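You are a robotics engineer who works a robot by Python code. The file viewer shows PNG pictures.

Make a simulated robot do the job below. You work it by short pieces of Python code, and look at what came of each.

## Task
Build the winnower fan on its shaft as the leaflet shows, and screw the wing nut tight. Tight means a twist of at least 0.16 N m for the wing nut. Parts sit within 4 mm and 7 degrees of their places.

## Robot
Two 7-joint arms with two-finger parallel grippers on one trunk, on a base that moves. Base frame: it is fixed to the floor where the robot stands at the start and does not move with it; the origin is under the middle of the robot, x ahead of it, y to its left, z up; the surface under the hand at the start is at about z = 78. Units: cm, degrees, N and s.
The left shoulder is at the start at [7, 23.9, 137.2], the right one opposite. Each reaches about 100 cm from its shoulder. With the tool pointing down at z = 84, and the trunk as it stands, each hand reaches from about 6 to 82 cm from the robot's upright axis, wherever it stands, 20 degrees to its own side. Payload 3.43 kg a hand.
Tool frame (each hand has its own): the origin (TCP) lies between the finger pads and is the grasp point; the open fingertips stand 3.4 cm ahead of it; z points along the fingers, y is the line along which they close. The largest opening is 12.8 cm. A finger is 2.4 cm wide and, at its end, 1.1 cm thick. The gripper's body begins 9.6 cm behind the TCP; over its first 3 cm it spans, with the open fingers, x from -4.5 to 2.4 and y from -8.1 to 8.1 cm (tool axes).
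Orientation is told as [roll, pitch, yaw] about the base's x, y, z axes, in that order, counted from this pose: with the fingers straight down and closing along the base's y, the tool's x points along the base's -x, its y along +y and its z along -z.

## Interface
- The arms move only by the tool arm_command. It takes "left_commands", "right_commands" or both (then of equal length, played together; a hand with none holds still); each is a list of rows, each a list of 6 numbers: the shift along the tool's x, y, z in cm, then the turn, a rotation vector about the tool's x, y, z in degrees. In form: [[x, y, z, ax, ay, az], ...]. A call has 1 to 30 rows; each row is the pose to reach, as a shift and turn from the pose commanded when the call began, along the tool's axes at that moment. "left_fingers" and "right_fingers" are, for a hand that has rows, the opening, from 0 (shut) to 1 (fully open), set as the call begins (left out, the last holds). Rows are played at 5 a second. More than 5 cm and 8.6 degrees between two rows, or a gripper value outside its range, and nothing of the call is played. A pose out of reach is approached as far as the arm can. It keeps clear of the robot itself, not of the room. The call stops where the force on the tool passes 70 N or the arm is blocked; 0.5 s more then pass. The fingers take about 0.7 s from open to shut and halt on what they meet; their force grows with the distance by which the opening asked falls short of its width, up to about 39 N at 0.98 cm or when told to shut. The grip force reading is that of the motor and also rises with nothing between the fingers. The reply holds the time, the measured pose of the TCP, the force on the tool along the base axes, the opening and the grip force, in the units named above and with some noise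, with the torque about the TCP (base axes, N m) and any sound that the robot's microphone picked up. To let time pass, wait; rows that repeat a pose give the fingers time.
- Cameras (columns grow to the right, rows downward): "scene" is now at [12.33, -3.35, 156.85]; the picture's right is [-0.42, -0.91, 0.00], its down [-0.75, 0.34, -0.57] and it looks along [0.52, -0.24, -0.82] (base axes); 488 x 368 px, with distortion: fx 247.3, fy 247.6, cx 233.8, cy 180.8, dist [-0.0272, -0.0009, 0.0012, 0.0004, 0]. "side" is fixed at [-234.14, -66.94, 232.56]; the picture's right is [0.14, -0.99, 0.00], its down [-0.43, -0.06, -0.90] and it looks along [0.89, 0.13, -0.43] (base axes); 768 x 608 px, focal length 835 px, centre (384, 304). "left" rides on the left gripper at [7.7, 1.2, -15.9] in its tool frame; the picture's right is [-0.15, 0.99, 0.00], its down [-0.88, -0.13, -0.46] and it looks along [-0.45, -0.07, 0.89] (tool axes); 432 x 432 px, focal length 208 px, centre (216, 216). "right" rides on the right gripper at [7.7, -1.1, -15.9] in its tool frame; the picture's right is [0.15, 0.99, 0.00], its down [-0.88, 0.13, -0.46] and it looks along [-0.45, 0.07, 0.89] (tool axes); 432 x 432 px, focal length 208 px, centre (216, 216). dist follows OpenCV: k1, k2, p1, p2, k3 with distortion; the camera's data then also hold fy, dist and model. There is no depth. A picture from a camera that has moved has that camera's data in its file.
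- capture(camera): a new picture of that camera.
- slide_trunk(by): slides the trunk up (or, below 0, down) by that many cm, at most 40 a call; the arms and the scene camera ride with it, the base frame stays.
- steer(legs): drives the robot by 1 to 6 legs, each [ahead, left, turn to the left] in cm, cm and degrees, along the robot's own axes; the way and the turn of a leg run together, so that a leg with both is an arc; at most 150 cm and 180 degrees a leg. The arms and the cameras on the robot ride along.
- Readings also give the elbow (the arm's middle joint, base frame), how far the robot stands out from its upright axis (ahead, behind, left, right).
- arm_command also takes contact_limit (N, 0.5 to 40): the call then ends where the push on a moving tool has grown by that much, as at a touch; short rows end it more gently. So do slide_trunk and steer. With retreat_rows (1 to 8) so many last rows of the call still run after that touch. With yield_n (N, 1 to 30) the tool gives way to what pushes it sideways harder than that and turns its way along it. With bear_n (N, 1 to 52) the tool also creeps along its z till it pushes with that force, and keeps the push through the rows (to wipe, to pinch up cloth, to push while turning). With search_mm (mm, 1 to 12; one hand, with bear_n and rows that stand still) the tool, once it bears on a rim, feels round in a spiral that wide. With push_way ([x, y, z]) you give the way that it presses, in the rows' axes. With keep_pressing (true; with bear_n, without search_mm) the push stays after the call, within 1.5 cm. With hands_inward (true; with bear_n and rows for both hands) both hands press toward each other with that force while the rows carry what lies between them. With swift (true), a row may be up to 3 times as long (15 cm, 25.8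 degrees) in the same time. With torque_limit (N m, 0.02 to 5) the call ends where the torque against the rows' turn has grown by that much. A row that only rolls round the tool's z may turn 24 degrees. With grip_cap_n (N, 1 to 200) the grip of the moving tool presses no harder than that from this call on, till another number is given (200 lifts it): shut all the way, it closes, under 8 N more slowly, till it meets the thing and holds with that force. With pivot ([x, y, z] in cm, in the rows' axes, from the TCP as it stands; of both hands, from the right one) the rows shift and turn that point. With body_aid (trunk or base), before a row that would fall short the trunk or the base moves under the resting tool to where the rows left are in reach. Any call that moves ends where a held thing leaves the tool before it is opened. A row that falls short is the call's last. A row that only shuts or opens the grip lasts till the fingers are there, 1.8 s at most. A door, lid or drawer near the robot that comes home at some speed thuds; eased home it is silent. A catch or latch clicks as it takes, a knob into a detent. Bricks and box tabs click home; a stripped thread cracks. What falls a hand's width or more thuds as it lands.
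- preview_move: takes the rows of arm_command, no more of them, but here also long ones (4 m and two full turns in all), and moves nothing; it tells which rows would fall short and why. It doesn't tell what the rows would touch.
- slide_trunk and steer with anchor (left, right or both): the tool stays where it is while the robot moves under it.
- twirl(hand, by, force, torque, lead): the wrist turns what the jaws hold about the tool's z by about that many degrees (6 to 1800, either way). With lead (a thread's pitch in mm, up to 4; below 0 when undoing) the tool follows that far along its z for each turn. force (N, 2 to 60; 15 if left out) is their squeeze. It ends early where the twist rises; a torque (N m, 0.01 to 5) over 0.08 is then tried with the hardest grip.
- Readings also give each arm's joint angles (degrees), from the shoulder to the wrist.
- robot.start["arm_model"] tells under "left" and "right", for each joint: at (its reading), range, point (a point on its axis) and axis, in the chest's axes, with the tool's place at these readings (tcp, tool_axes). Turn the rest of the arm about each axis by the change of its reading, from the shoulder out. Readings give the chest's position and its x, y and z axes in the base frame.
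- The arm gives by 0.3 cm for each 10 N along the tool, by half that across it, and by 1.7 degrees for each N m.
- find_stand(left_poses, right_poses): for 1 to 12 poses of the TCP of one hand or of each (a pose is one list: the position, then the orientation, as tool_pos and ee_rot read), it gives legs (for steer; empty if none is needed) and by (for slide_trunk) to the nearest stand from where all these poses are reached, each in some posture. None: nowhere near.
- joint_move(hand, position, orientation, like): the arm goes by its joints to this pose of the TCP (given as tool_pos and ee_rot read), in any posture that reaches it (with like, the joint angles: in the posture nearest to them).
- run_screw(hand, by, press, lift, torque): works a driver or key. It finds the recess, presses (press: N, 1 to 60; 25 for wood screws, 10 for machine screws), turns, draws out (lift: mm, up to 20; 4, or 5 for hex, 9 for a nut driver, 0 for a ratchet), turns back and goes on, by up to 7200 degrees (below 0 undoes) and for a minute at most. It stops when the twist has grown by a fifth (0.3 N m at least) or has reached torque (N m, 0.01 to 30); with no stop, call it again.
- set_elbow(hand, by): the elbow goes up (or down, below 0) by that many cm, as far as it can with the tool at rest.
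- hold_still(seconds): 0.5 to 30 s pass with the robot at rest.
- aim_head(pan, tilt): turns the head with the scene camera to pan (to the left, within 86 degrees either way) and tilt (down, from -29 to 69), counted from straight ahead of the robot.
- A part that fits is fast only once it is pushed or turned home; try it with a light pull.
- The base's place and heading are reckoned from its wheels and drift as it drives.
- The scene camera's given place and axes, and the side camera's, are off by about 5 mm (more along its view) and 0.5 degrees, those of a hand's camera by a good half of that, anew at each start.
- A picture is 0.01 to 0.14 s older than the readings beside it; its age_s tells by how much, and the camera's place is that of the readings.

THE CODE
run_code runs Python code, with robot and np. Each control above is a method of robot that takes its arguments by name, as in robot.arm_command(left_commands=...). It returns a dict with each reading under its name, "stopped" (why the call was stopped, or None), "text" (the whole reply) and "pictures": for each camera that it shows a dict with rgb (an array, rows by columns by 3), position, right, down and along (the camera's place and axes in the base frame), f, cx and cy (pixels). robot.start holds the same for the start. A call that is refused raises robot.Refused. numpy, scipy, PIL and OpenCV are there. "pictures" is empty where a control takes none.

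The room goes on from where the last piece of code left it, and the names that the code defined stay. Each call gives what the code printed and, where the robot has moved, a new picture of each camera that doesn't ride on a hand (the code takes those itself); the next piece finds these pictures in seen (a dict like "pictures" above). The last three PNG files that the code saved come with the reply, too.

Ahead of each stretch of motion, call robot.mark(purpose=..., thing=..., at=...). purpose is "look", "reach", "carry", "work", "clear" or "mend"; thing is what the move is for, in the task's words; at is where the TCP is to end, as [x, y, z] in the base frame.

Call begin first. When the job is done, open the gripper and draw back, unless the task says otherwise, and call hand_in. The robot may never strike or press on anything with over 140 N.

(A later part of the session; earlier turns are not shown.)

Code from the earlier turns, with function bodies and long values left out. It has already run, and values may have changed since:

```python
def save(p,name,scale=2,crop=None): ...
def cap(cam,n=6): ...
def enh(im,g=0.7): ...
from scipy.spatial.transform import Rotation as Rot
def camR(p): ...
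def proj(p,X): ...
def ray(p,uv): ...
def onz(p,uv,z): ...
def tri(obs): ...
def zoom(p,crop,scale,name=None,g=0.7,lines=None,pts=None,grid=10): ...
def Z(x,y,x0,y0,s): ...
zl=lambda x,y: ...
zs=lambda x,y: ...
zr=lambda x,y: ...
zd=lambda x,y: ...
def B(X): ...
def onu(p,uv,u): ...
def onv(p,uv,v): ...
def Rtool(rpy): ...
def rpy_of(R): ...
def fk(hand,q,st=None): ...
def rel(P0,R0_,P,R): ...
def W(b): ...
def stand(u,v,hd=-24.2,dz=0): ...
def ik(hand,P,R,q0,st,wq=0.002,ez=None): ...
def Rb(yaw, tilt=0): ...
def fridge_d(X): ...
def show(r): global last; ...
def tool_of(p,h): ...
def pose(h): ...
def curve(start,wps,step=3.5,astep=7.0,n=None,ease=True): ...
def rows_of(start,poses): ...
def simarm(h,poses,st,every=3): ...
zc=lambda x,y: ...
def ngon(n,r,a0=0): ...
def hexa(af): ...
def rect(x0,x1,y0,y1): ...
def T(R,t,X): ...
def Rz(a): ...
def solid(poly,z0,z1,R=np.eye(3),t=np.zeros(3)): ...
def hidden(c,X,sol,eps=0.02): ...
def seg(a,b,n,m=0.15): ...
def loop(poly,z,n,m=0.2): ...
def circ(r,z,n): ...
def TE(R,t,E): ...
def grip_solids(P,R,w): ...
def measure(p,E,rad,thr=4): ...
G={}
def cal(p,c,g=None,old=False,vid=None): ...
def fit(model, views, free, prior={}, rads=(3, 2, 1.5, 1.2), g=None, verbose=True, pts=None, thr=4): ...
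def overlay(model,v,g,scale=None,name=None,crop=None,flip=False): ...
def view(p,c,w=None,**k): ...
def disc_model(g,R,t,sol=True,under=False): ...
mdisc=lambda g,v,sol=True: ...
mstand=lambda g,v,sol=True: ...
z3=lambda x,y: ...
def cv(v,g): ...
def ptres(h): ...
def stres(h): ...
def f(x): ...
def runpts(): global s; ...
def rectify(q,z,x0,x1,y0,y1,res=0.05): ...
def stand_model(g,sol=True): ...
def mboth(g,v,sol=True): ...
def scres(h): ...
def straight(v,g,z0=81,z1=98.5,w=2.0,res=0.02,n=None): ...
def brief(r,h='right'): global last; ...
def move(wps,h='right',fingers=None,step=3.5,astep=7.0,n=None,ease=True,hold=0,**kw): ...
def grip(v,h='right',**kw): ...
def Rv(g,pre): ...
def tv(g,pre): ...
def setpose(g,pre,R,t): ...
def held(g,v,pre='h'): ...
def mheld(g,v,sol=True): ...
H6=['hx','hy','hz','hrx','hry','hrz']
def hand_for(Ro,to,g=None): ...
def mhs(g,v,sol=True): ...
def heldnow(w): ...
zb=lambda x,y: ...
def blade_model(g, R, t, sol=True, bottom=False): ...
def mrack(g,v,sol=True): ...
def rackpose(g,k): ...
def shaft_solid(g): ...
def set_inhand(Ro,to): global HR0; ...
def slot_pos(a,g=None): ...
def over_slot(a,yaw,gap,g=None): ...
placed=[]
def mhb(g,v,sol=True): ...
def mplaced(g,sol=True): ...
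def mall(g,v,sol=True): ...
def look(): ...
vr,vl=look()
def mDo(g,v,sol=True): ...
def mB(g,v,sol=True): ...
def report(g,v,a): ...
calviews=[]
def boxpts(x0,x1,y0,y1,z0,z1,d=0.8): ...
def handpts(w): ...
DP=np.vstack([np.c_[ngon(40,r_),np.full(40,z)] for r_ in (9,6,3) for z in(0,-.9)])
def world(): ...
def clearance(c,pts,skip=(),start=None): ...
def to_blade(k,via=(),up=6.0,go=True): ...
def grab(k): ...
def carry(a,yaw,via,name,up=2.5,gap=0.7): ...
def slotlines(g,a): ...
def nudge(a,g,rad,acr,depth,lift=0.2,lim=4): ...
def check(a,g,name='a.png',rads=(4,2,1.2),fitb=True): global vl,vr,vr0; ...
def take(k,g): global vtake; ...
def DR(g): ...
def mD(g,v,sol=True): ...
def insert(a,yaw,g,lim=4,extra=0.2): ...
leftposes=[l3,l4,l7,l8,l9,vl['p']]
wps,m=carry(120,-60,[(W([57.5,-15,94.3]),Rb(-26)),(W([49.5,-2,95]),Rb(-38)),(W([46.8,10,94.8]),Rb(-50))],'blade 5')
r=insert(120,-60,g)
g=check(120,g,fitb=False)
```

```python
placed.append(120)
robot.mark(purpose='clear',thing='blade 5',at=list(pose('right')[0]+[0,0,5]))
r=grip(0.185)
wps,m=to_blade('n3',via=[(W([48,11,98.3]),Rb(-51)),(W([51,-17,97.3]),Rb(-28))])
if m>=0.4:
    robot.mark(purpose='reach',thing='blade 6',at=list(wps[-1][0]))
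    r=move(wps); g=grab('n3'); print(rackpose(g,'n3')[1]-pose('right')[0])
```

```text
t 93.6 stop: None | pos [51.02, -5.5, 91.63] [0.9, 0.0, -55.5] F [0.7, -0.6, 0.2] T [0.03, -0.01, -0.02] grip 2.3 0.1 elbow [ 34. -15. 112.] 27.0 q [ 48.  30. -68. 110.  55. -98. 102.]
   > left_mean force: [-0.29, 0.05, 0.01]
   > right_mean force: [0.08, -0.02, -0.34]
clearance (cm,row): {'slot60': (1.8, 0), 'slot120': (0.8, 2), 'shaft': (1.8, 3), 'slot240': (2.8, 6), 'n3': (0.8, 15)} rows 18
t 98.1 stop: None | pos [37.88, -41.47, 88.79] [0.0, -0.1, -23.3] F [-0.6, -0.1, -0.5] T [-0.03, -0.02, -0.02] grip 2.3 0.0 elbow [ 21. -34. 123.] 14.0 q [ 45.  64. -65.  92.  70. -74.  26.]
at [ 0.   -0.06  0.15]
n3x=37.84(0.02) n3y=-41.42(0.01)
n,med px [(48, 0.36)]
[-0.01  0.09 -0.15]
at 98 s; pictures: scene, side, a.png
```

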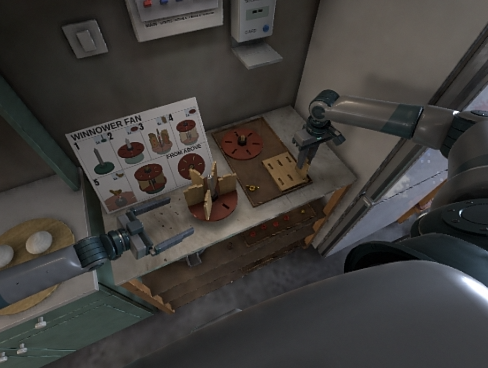

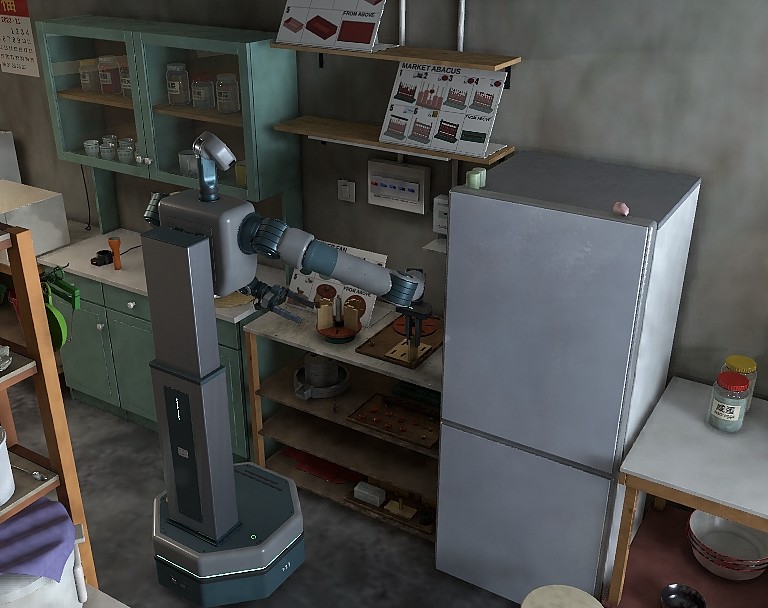

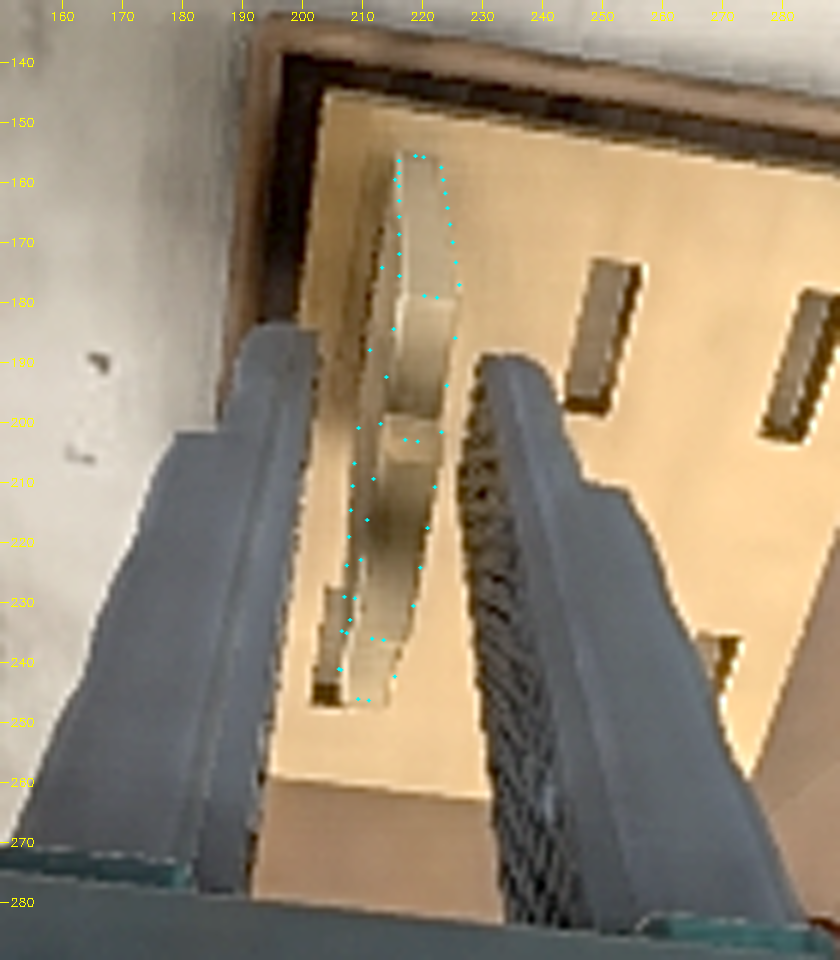

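```python
G['Da']=4.75
r=take('n3',g)
wps,m=carry(180,0,[(W([50.5,-15,94.3]),Rb(-18)),(W([46.3,-1,94.8]),Rb(-3)),(W([46.6,7.6,94.3]),Rb(4))],'blade 6')
if 0.6<r['right_grip_width']<0.9 and m>=0.4:
    robot.mark(purpose='carry',thing='blade 6',at=list(over_slot(180,0,-0.8)[0]))
    r=move(wps); g=check(180,G,rads=(5,3,2,1.2)); overlay(mall,vl,G,name='b.png',flip=True)
```

```text
t 99.4 stop: None | pos [37.95, -41.32, 88.76] [0.1, 0.0, -23.3] F [0.2, -0.5, -0.8] T [0.0, 0.01, 0.0] grip 0.72 39.2 elbow [ 21. -34. 123.] 14.0 q [ 45.  64. -65.  92.  70. -74.  26.]
   > left_mean force: [-0.09, -0.24, -0.37]
   > right_mean force: [-0.17, -0.11, 0.3]
hx=0.03(0.03) hz=-0.04(0.06)
n,med px [(34, 0.22)]
clearance (cm,row): {'disc': (0.7, 13), 'shaft': (1.7, 13), 'slot240': (1.8, 13), 'slot120': (1.8, 13)} rows 14
t 103.4 stop: None | pos [48.63, -10.75, 93.12] [0.6, -0.4, 4.6] F [0.1, 0.9, -0.1] T [0.0, -0.01, 0.0] grip 0.72 38.8 elbow [ 33. -21. 116.] 22.0 q [ 52.  38. -72. 113.  60. -93.  40.]
Dx=54.45(0.01) Dy=-10.36(0.01) Dz=82.86(0.05) Da=4.82(0.17)
n,med px [(45, 0.14)]
hx=0.03(0.01)
n,med px [(38, 0.21)]
tab tip rel. slot (radial,across,up) [-0.21 -0.07  0.59] angles [-0.16 -0.23 -0.09]
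at 103 s; pictures: scene, side, a.png, b.png
```

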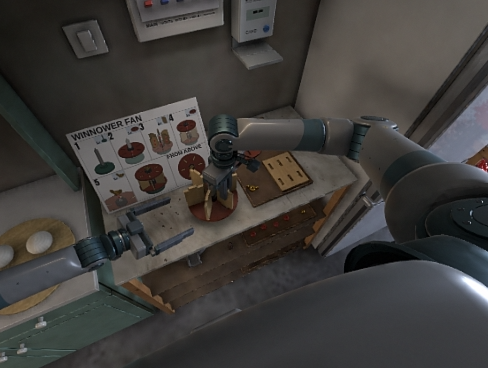

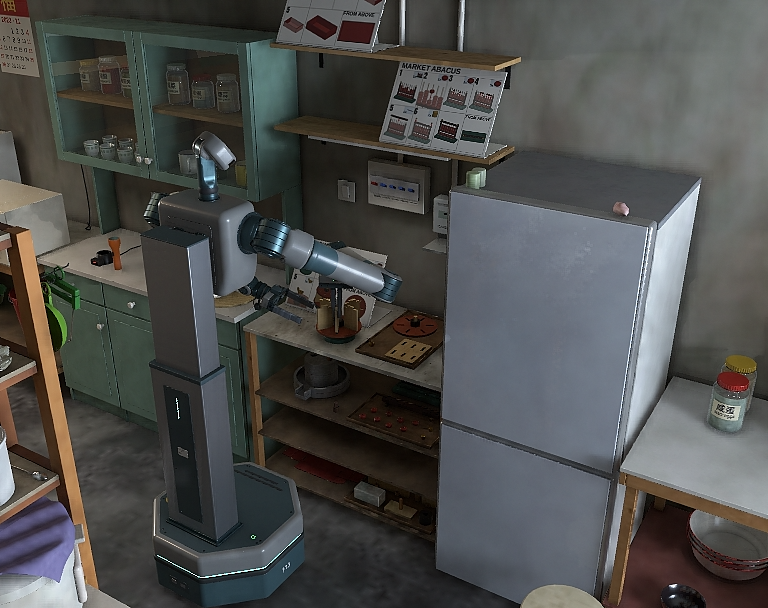

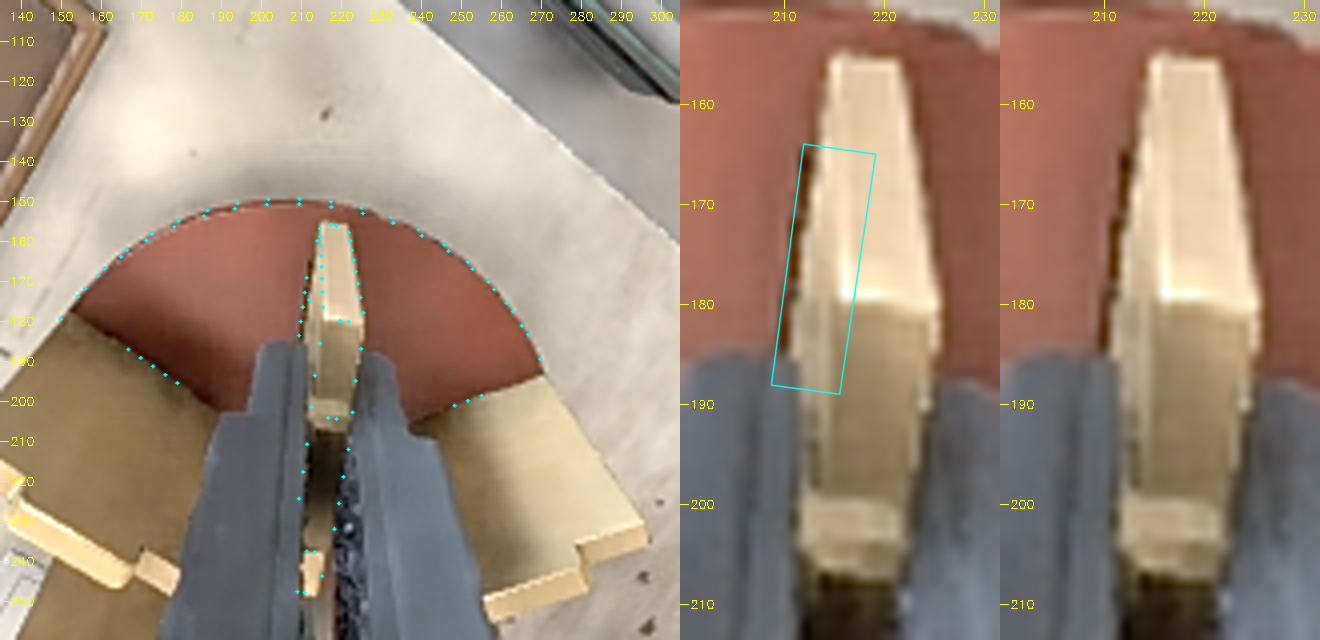

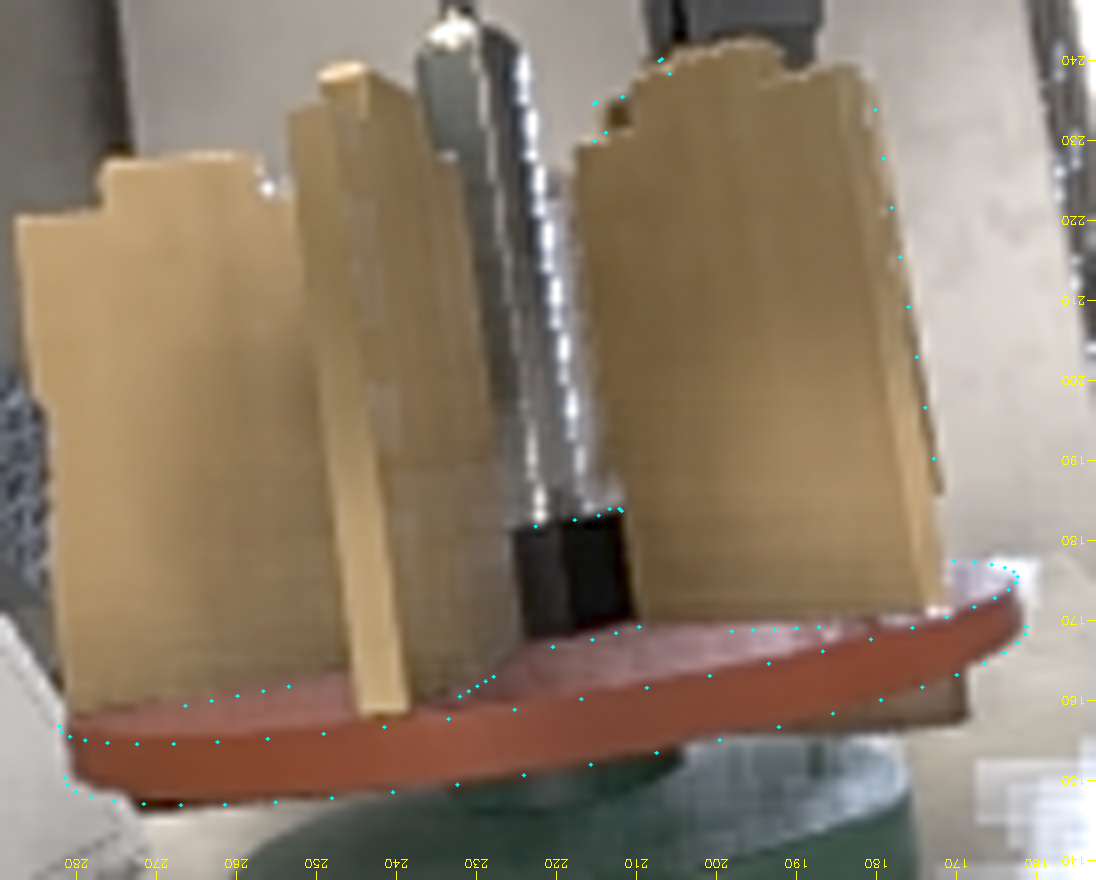

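```python
calviews.append(vr); leftposes.append(vl['p'])
r=insert(180,0,g); g=check(180,g,fitb=False); overlay(mall,vl,G,name='b.png',flip=True);
```

```text
t 105.2 stop: stopped in row 5 (right hand): the force on the tool changed by as much as was asked; the commanded pose now lies on the row's line, as far along as the tool got | pos [48.43, -10.76, 91.79] [0.7, -0.2, 4.6] F [-0.1, 0.1, 1.0] T [-0.07, 0.05, 0.01] grip 0.72 38.7 elbow [ 33. -21. 116.] 22.0 q [ 51.  38. -73. 112.  59. -92.  40.]
   > stopped in row 5 (right hand): the force on the tool changed by as much as was asked; the commanded pose now lies on the row's line, as far along as the tool got
Dx=54.44(0.01) Dy=-10.51(0.01) Dz=82.76(0.05) Da=4.84(0.20)
n,med px [(43, 0.11)]
tab tip rel. slot (radial,across,up) [ 0.02  0.02 -0.77] angles [-0.29 -0.07 -0.22]
at 105 s; pictures: scene, side, a.png, b.png
```

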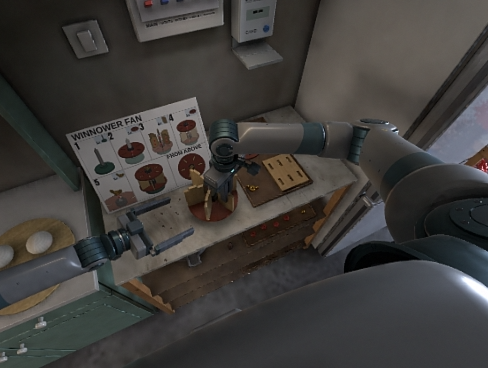

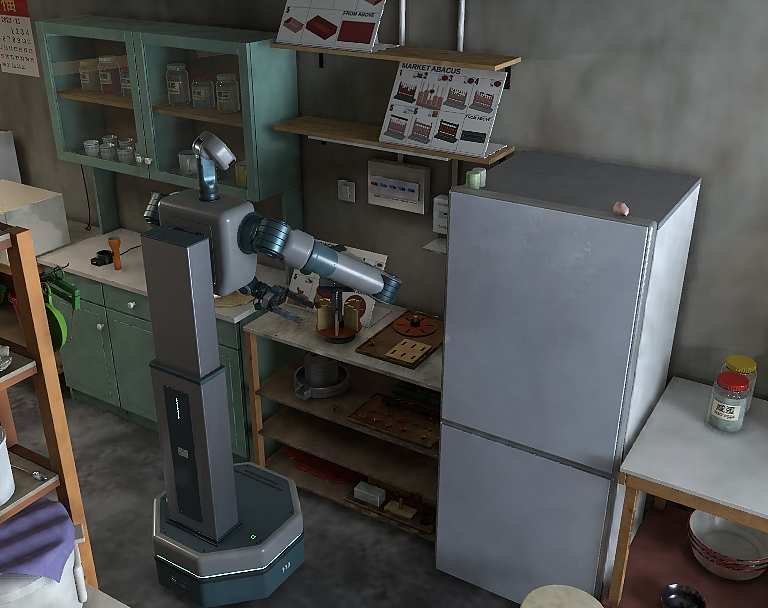

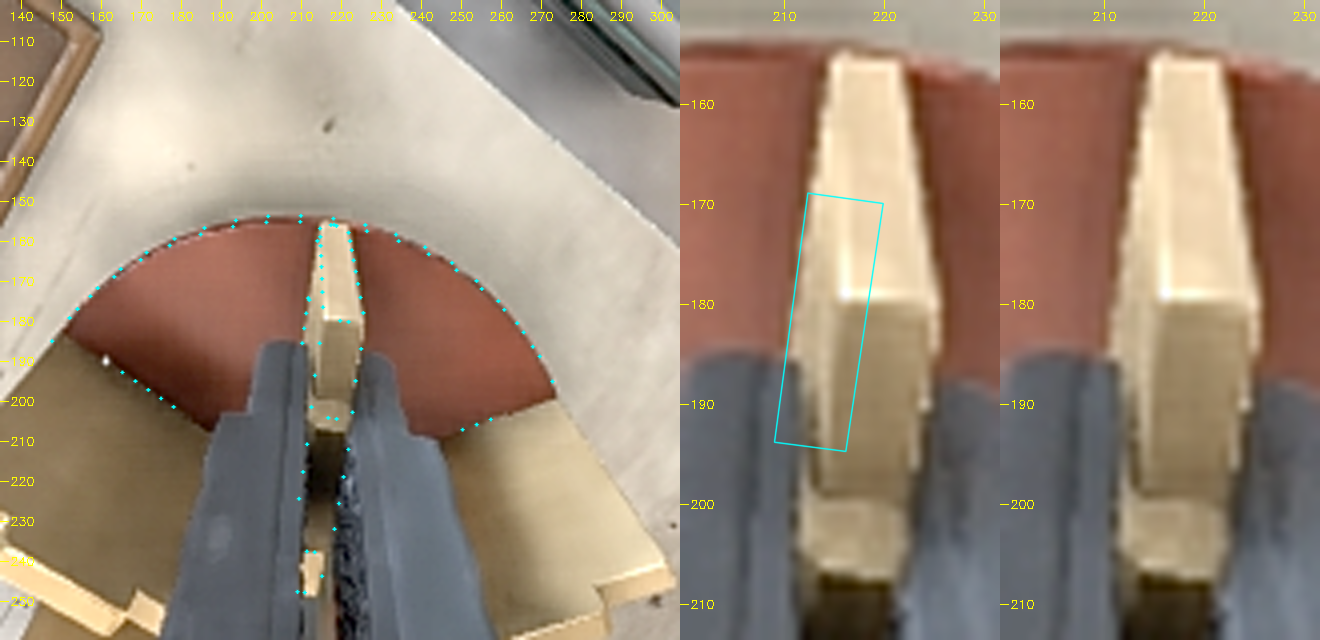

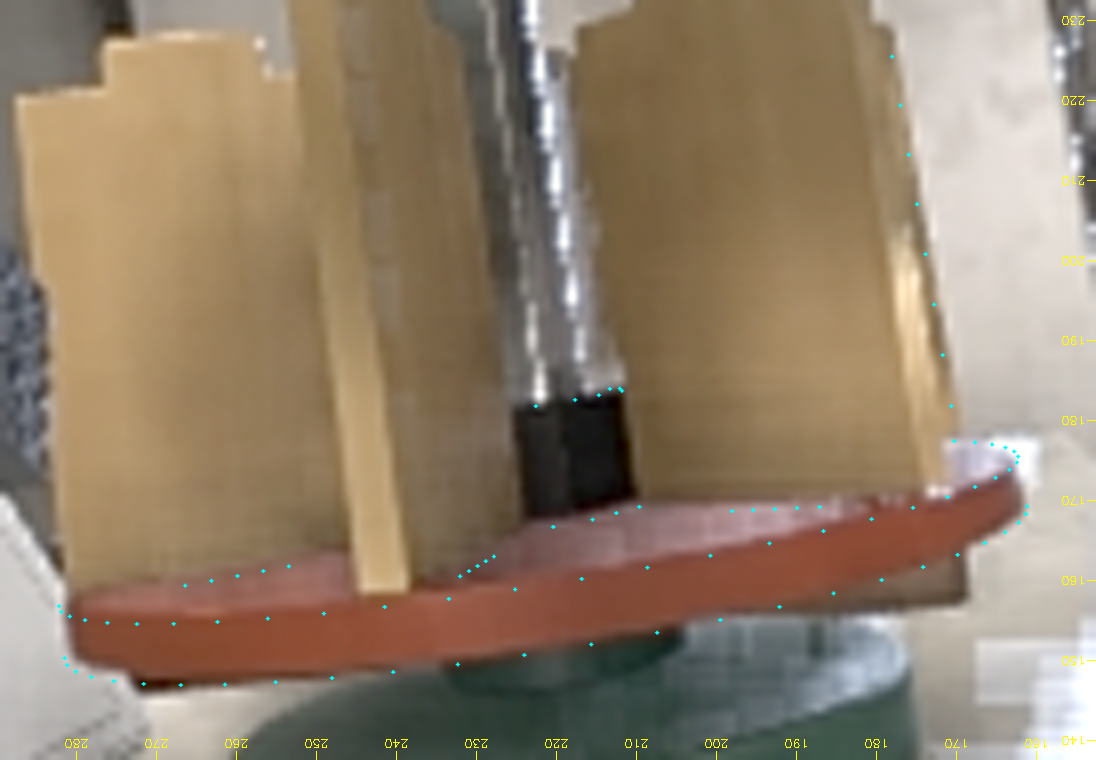

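```python
placed.append(180); G['Da']=4.8
robot.mark(purpose='clear',thing='blade 6',at=list(pose('right')[0]+[0,0,6]))
r=grip(0.185)
P,R=pose('right')
wps=[(P+[0,0,5.5],R),(W([53,7,101]),Rb(-12)),(W([62,4,100.5]),Rb(-32,4))]
m=clearance(curve((P,R),wps),handpts(2.4),start=(P,R))
if m>0.4:
    robot.mark(purpose='reach',thing='second disc',at=[64.6,-38.4,83.4])
    r=move(wps); rT=cap('right',12); VT=view(rT,'right',2.4); save(enh(rT['rgb']),'a.png',2.5)
    lT=cap('left',12); leftposes.append(lT); sT=cap('scene',8)
```

```text
t 105.8 stop: None | pos [48.41, -10.93, 91.65] [0.6, -0.2, 4.7] F [0.5, 0.8, 0.5] T [0.02, -0.02, 0.01] grip 2.33 0.1 elbow [ 33. -21. 115.] 22.0 q [ 51.  38. -73. 112.  59. -92.  40.]
   > left_mean force: [0.15, -0.08, -0.07]
   > right_mean force: [-0.28, -0.2, 0.19]
clearance (cm,row): {'slot240': (1.9, 1), 'slot120': (2.0, 0), 'slot180': (0.6, 0), 'shaft': (1.5, 4)} rows 9
t 108.3 stop: None | pos [58.15, -21.76, 100.5] [-0.1, -3.7, -31.9] F [-0.3, -0.1, -0.6] T [0.01, -0.01, 0.0] grip 2.33 0.1 elbow [ 37. -20. 120.] 23.0 q [ 59.  37. -62.  96.  63. -98.  58.]
at 108 s; pictures: scene, side, a.png
```

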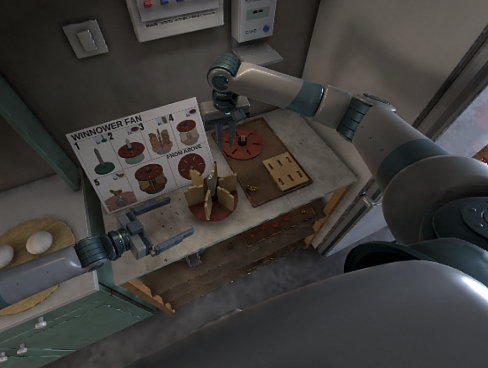

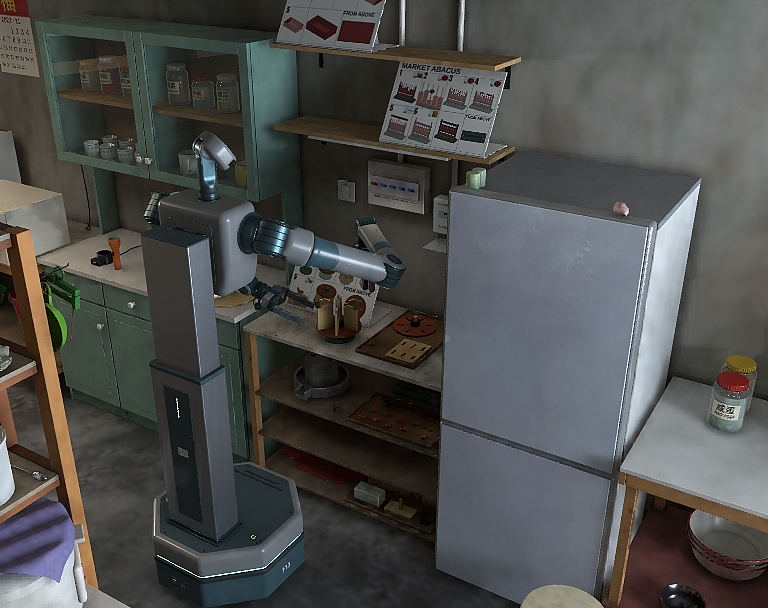

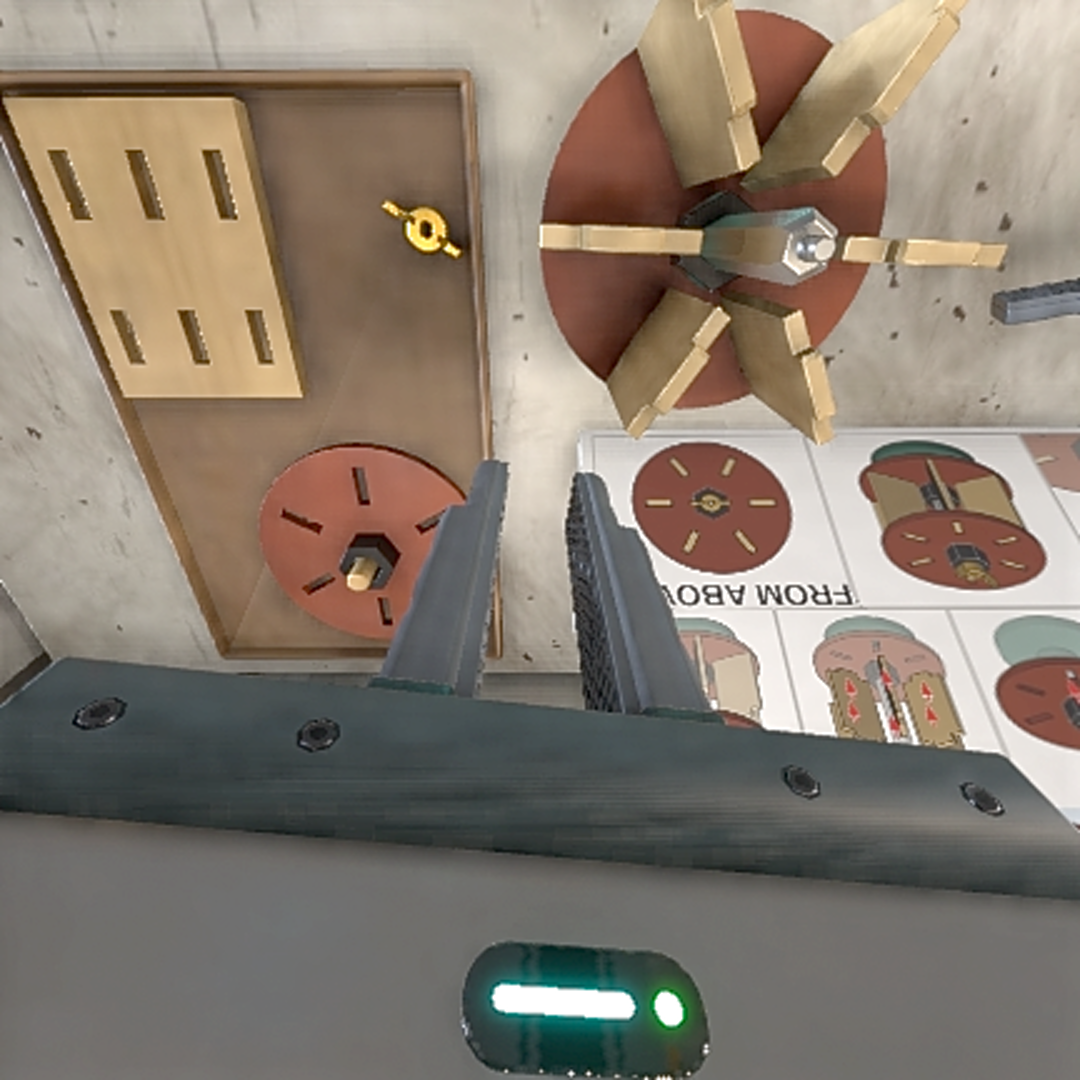

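```python
def fanblade(g,a):
    Q=Rz(g['Da']+a); foot=slot_pos(a,g)+Q@np.array([g[f'b{a}r'],0,0])
    Rb_=Q@Rz(g[f'b{a}w'])@Rot.from_euler('x',-np.degrees(g[f'b{a}c']/g['bH']),degrees=True).as_matrix()
    return Rb_,foot+Rb_@np.array([0,0,g['bH']])
for a in placed: G.update({f'b{a}r':0.,f'b{a}c':0.,f'b{a}w':0.})
G.update(xt=95.0,xB=1.55,stR=0.4,stz=96.1,xz=94.45)
def top_model(g):
    R=Rz(g['xa']); t=np.array([g['sx'],g['sy'],0])
    return TE(R,t,np.vstack([loop(hexa(g['xA']),g['xz'],3),loop(hexa(g['xB']),g['xt'],3)]+[seg([*h,85],[*h,g['xz']],6,0.06) for h in hexa(g['xA'])]))
def mfan(g,v,sol=True):
    L=[blade_model(g,*fanblade(g,a),sol) for a in placed]; E,S=disc_model(g,DR(g),np.array([g['Dx'],g['Dy'],g['Dz']]),sol,under=True)
    S2=[solid(hexa(g['xA']),g['cz'],g['xz'],Rz(g['xa']),np.array([g['sx'],g['sy'],0])),solid(hexa(g['xB']),g['xz'],g['xt'],Rz(g['xa']),np.array([g['sx'],g['sy'],0])),solid(ngon(12,g['stR']),g['xt'],g['stz'],np.eye(3),np.array([g['sx'],g['sy'],0]))] if sol else []
    return np.vstack([x[0] for x in L]+[E[:60],E[60:96],top_model(g)]),sum([x[1] for x in L],[])+S+S2
g=fit(mfan,[VT],['Dx','Dy','Dz','Da','sx','sy'],prior=dict(Dz=.15),rads=(3,2,1.5))
pb={f'b{a}{c}':(0,s) for a in placed for c,s in (('r',.1),('c',.2),('w',1.))}
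g=fit(mfan,[VT],['Dx','Dy','Dz','Da','sx','sy','xa','xz','xt','xB','bH']+list(pb),prior=dict(pb,Dz=.15,xz=.2,xt=.2,bH=.1),g=g,rads=(2,1.5,1.2)); gT=g
overlay(mfan,VT,g,name='a.png',crop=(210,0,410,185),scale=6)
G.update(ax=65.5,ay=-39.4,az=79.55,aa=36.6)
g2=fit(mdisc,[VT],['ax','ay','az','aa'],rads=(4,2.5,1.5,1.2))
overlay(mdisc,VT,g2,name='b.png'); zoom(rT,(145,70,195,112),16,'c.png');
```

```text
Dx=54.31(0.00) Dy=-10.12(0.01) Dz=82.84(0.02) Da=4.59(0.03) sx=54.22(0.01) sy=-10.36(0.02)
n,med px [(344, 0.31)]
Dx=54.26(0.01) Dy=-10.19(0.01) Dz=82.78(0.02) Da=4.65(0.11) sx=54.20(0.02) sy=-10.39(0.04) xa=4.43(0.86) xz=94.34(0.11) xt=94.92(0.12) xB=1.68(0.02) bH=9.12(0.04) b240r=-0.13(0.02) b240c=0.01(0.01) b240w=-0.04(0.20) b300r=-0.07(0.01) b300c=0.03(0.02) b300w=-0.29(0.29) b0r=-0.08(0.02) b0c=0.04(0.02) b0w=0.11(0.21) b60r=-0.08(0.02) b60c=-0.05(0.01) b60w=-0.38(0.28) b120r=-0.07(0.02) b120c=-0.05(0.02) b120w=-0.14(0.29) b180r=-0.03(0.01) b180c=-0.02(0.02) b180w=-0.29(0.32)
n,med px [(341, 0.15)]
ax=65.34(0.02) ay=-39.42(0.04) az=79.46(0.06) aa=36.76(0.12)
n,med px [(118, 0.11)]
at 108 s; pictures: a.png, b.png, c.png
```

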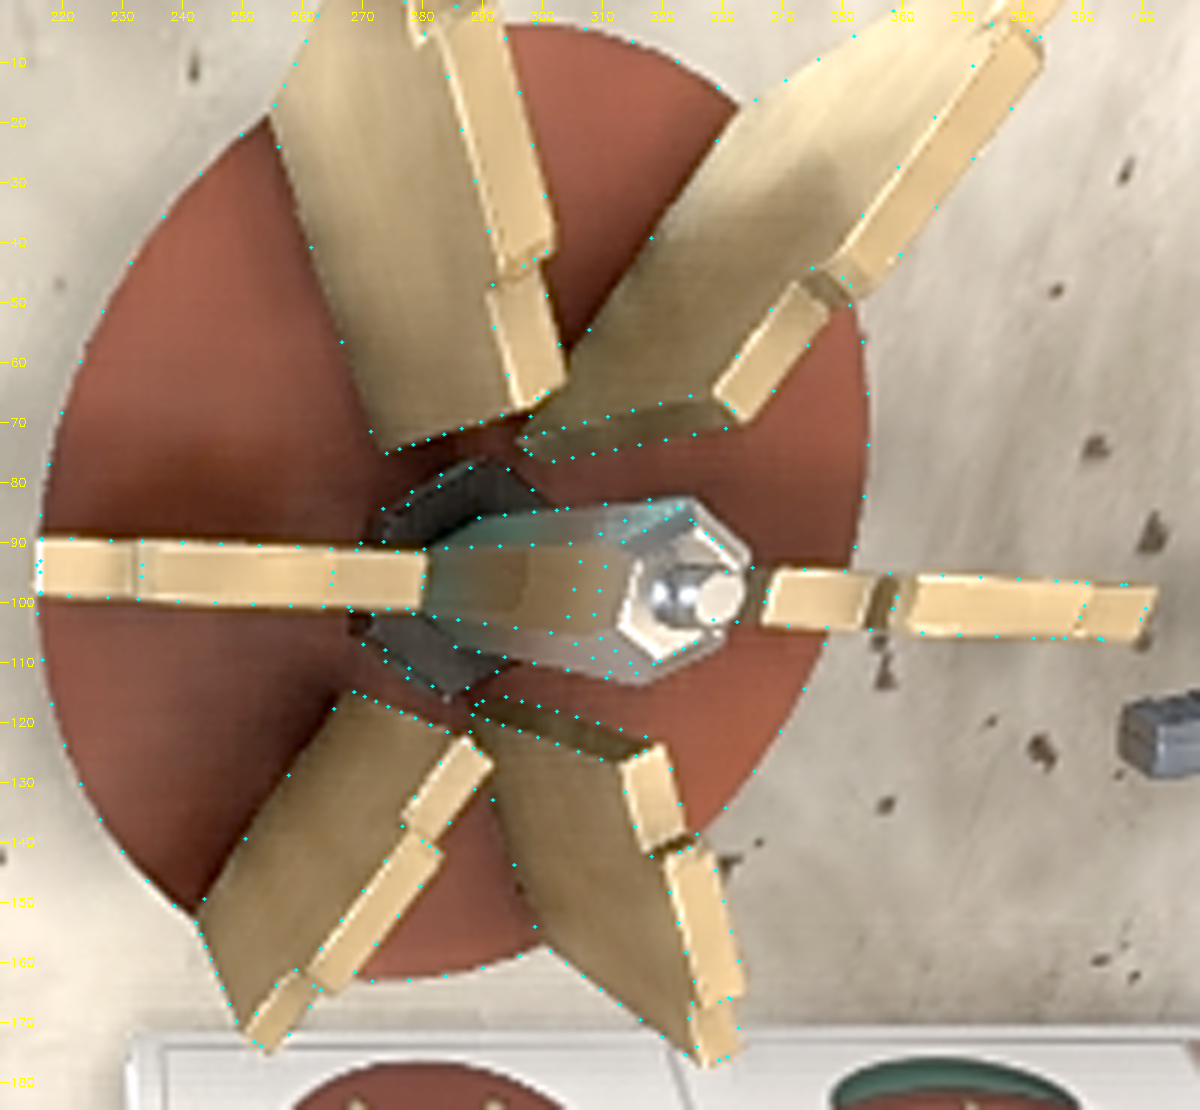

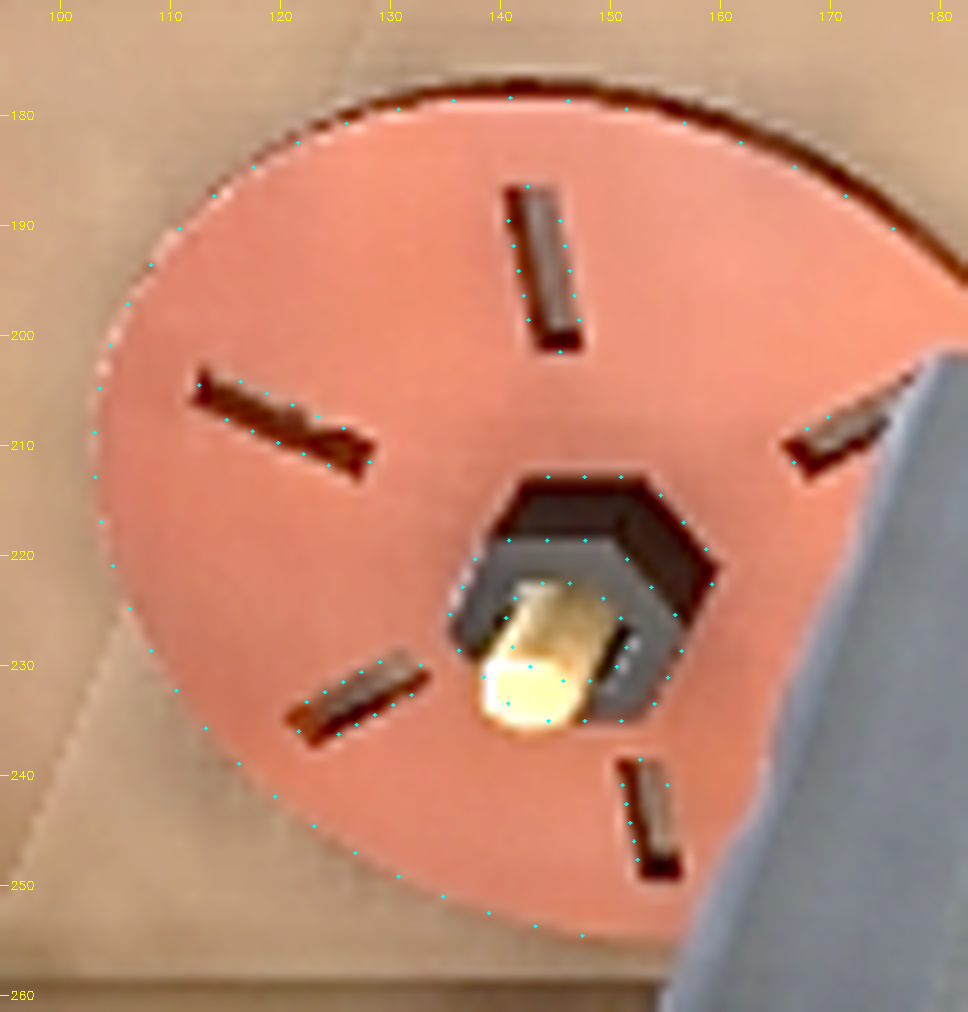

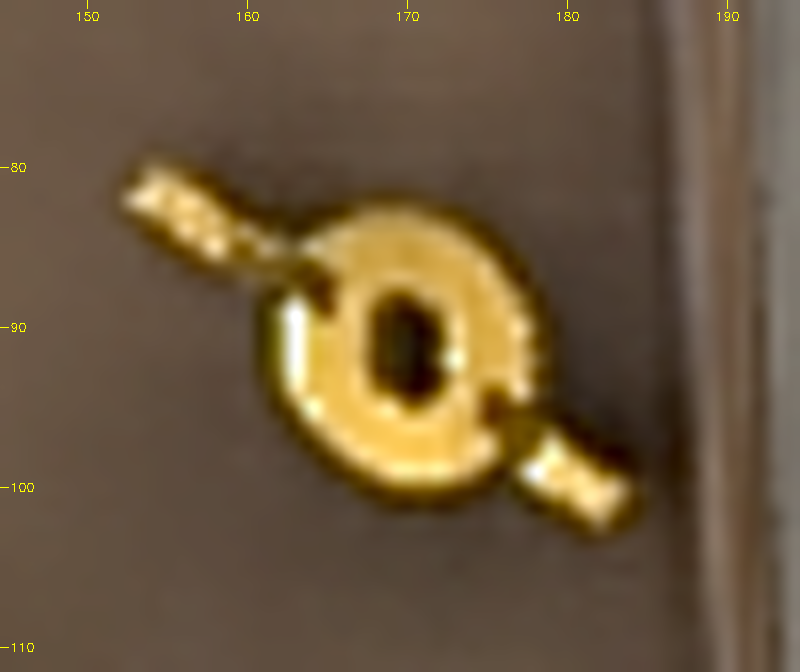

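```python
G.update(ax=65.45,ay=-39.42,az=79.55,aa=36.75,Da=4.7)
Rg=Rb(G['aa']-90,30); Pg=np.array([G['ax'],G['ay'],G['az']+1.5])-Rg[:,2]*2.7
P,R=pose('right')
wps=[(W([66,-2.5,95]),Rb(-46,20)),(Pg-Rg[:,2]*5.0,Rg),(Pg-Rg[:,2]*2.5,Rg)]
m=clearance(curve((P,R),wps),handpts(6),start=(P,R))
if m>1:
    r=move(wps,fingers=0.47); rA=cap('right',8); VA=view(rA,'right',6.0)
    g2=fit(mdisc,[VA],['ax','ay','az','aa'],rads=(4,2.5,1.5,1.2)); overlay(mdisc,VA,g2,name='a.png'); print(pose('right')[0],wps[-1][0])
```

```text
clearance (cm,row): {'leaflet': (2.6, 6)} rows 9
t 110.6 stop: None | pos [63.94, -37.52, 85.4] [0.3, -30.1, -53.5] F [-0.4, -0.3, -0.1] T [0.02, 0.0, 0.01] grip 6.03 0.0 elbow [ 34. -18. 114.] 25.0 q [ 49.  34. -66.  72.  30. -67.  72.]
ax=65.44(0.01) ay=-39.39(0.01) az=79.45(0.01) aa=36.58(0.06)
n,med px [(149, 0.13)]
[ 63.84 -37.39  85.5 ] [ 63.89 -37.34  85.55]
at 111 s; pictures: scene, side, a.png
```

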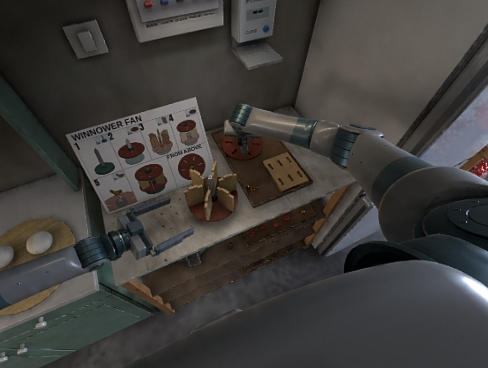

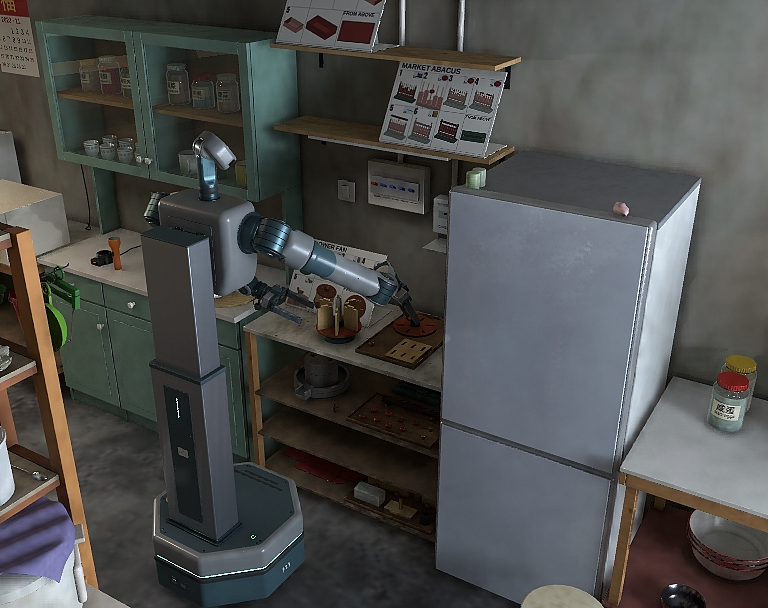

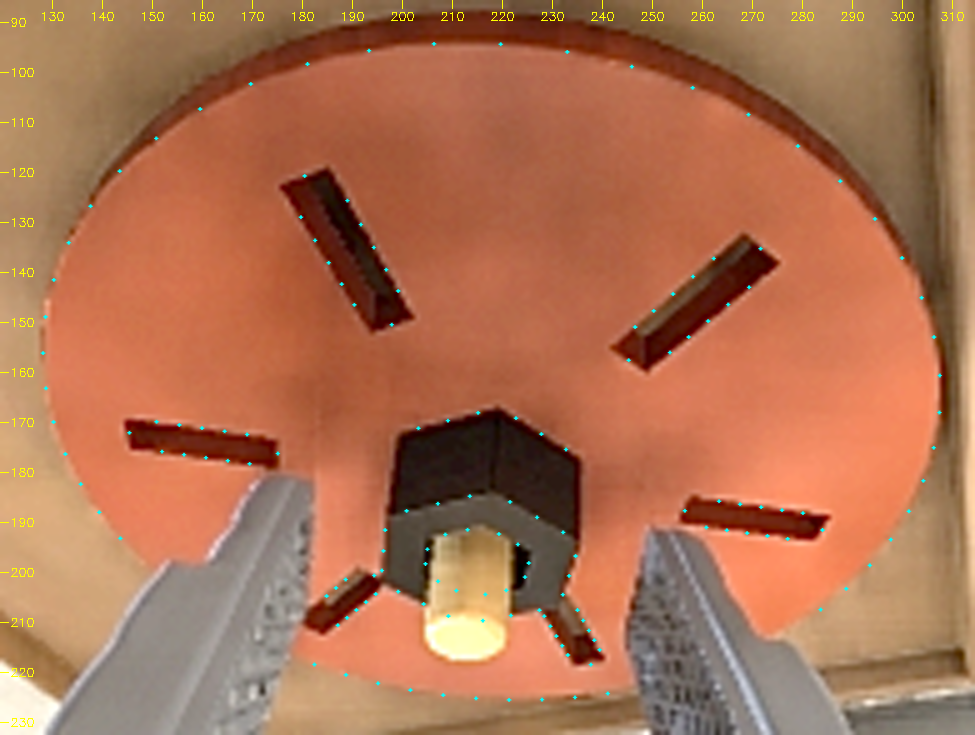

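```python
Rg=Rb(g2['aa']-90,30); Pg=np.array([g2['ax'],g2['ay'],g2['az']+1.58])-Rg[:,2]*2.7
r=move([(Pg,Rg)],step=1.5,contact_limit=6)
r=grip(0.0)
rB=cap('right',8); VB=view(rB,'right',r['right_grip_width'],tool=tool_of(rB,'right'))
g3=fit(mdisc,[VB],['ax','ay','az','aa'],g=g2,rads=(3,2,1.2))
P5,R5=VB['tool']; HR0=R5.T@Rz(g3['aa']); setpose(G,'h',np.eye(3),R5.T@(np.array([g3['ax'],g3['ay'],g3['az']])-P5)); print(tv(G,'h'))
g=fit(mheld,[VB],H6,rads=(2,1.2)); H_rest={k:g[k] for k in H6}
if 3.3<r['right_grip_width']<4.0:
    P,R=pose('right')
    robot.mark(purpose='carry',thing='second disc',at=[53.2,-9.8,96.5])
    r=move([(P+[0,0,7.5],R)],step=1.8)
    VC=heldnow(3.77); g=fit(mheld,[VC],H6,rads=(2,1.2)); overlay(mheld,VC,g,name='a.png')
```

```text
t 112.2 stop: None | pos [64.73, -38.24, 83.17] [0.2, -30.1, -53.5] F [0.1, -0.9, -0.2] T [0.03, 0.0, -0.01] grip 6.03 0.0 elbow [ 35. -17. 113.] 26.0 q [ 49.  32. -66.  66.  30. -63.  70.]
t 112.8 stop: None | pos [64.74, -38.25, 83.22] [0.3, -29.9, -53.6] F [0.2, -0.6, 0.4] T [-0.16, -0.12, -0.1] grip 3.77 39.1 elbow [ 35. -17. 113.] 26.0 q [ 49.  32. -66.  66.  30. -63.  70.]
   > left_mean force: [-0.05, 0.06, -0.17]
   > right_mean force: [-0.31, -0.31, 0.54]
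ax=65.50(0.01) ay=-39.41(0.01) az=79.30(0.01) aa=36.71(0.07)
n,med px [(122, 0.17)]
[0.78 0.01 4.04]
hx=0.80(0.01) hy=-0.01(0.01) hz=4.02(0.01) hrx=0.28(0.10) hry=0.50(0.09) hrz=-0.31(0.08)
n,med px [(143, 0.14)]
t 114.7 stop: None | pos [64.81, -38.21, 90.68] [0.2, -29.8, -53.6] F [0.3, -0.3, -2.9] T [0.03, 0.02, 0.02] grip 3.77 39.1 elbow [ 35. -19. 117.] 23.0 q [ 53.  36. -65.  76.  33. -72.  70.]
hx=0.80(0.01) hy=-0.00(0.01) hz=4.02(0.01) hrx=0.46(0.09) hry=0.34(0.09) hrz=-0.18(0.09)
n,med px [(143, 0.18)]
at 115 s; pictures: scene, side, a.png
```

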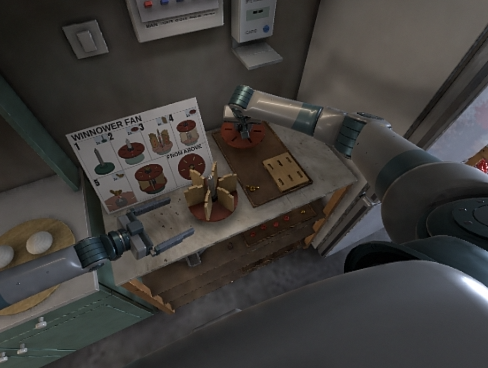

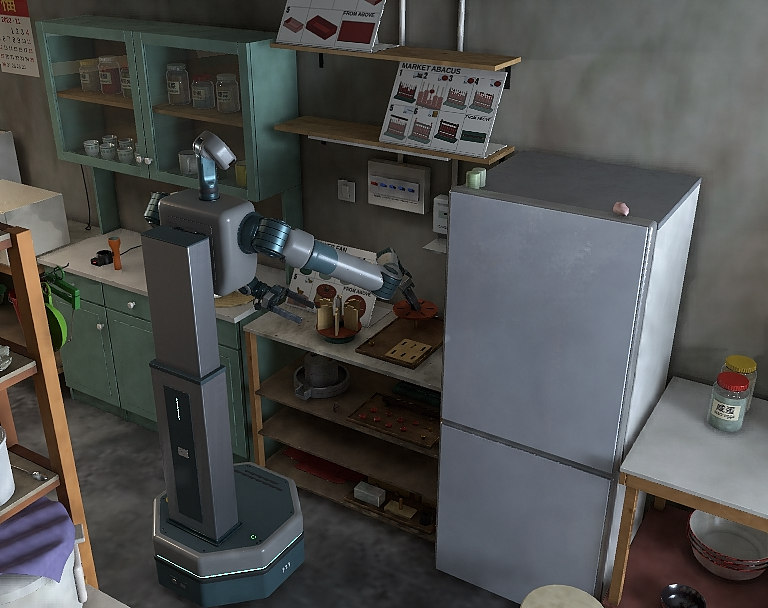

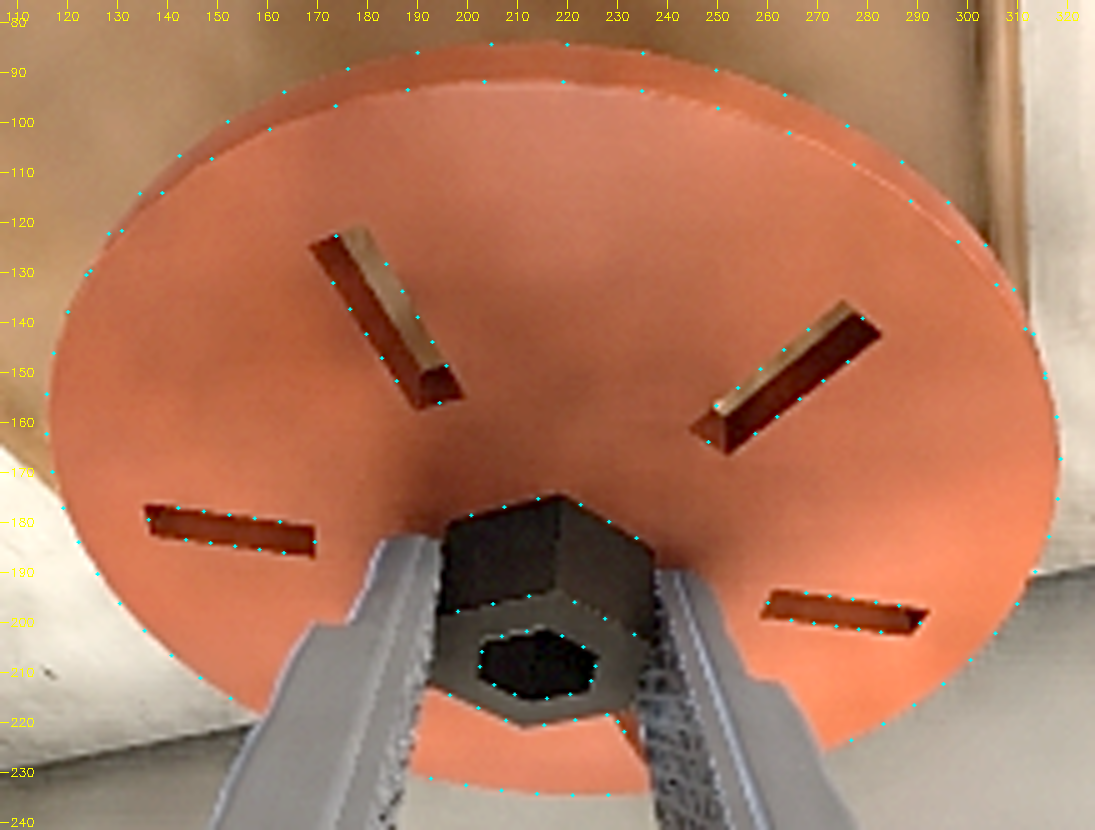

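```python
G.update(hx=0.78,hy=0.01,hz=4.04,hrx=0.15,hry=-0.1,hrz=0.05); G['sx'],G['sy']=54.38,-10.31
wps=[hand_for(Rz(41),W([70,-8.5,93.5])),hand_for(Rz(53),W([60,-1,99])),hand_for(Rz(G['Da']+60),np.array([G['sx'],G['sy'],97.9]))]
P,R=pose('right'); Rd=HR0@Rv(G,'h')
m=clearance(curve((P,R),wps),np.vstack([handpts(3.77),DP@Rd.T+tv(G,'h')]),start=(P,R))
def mtop(g,v,sol=True):
    a=mheld(g,v,sol); b=mfan(g,v,sol); return np.vstack([a[0],b[0]]),a[1]+b[1]
def mfan_o(g,v,sol=True):
    b=mfan(g,v,sol); return b[0],(b[1]+mheld(g,v,sol)[1] if sol else [])
G.update({k:gT[k] for k in pb}); G['bH']=9.0
for a in placed: G[f'b{a}r']+=0.04
def look2():
    p=cap('right',10); vr=view(p,'right',3.77,tool=tool_of(p,'right')); pl=cap('left',10); leftposes.append(pl); vl=view(pl,'left',12.8,tool=vr['tool']); return vr,vl
if m>0.8:
    r=move(wps); vr,vl=look2()
    overlay(mtop,vr,G,name='a.png',crop=(100,0,330,250)); overlay(mtop,vl,G,name='b.png',crop=(150,140,310,280),scale=8,flip=True)
```

```text
clearance (cm,row): {'shaft': (1.1, 13)} rows 14
t 117.9 stop: None | pos [53.15, -9.8, 101.74] [0.1, -30.2, -25.5] F [-1.8, -0.1, -1.9] T [0.0, 0.02, 0.03] grip 3.77 39.1 elbow [ 34. -19. 115.] 23.0 q [  52.   37.  -71.  130.   32. -100.   79.]
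at 118 s; pictures: scene, side, a.png, b.png
```

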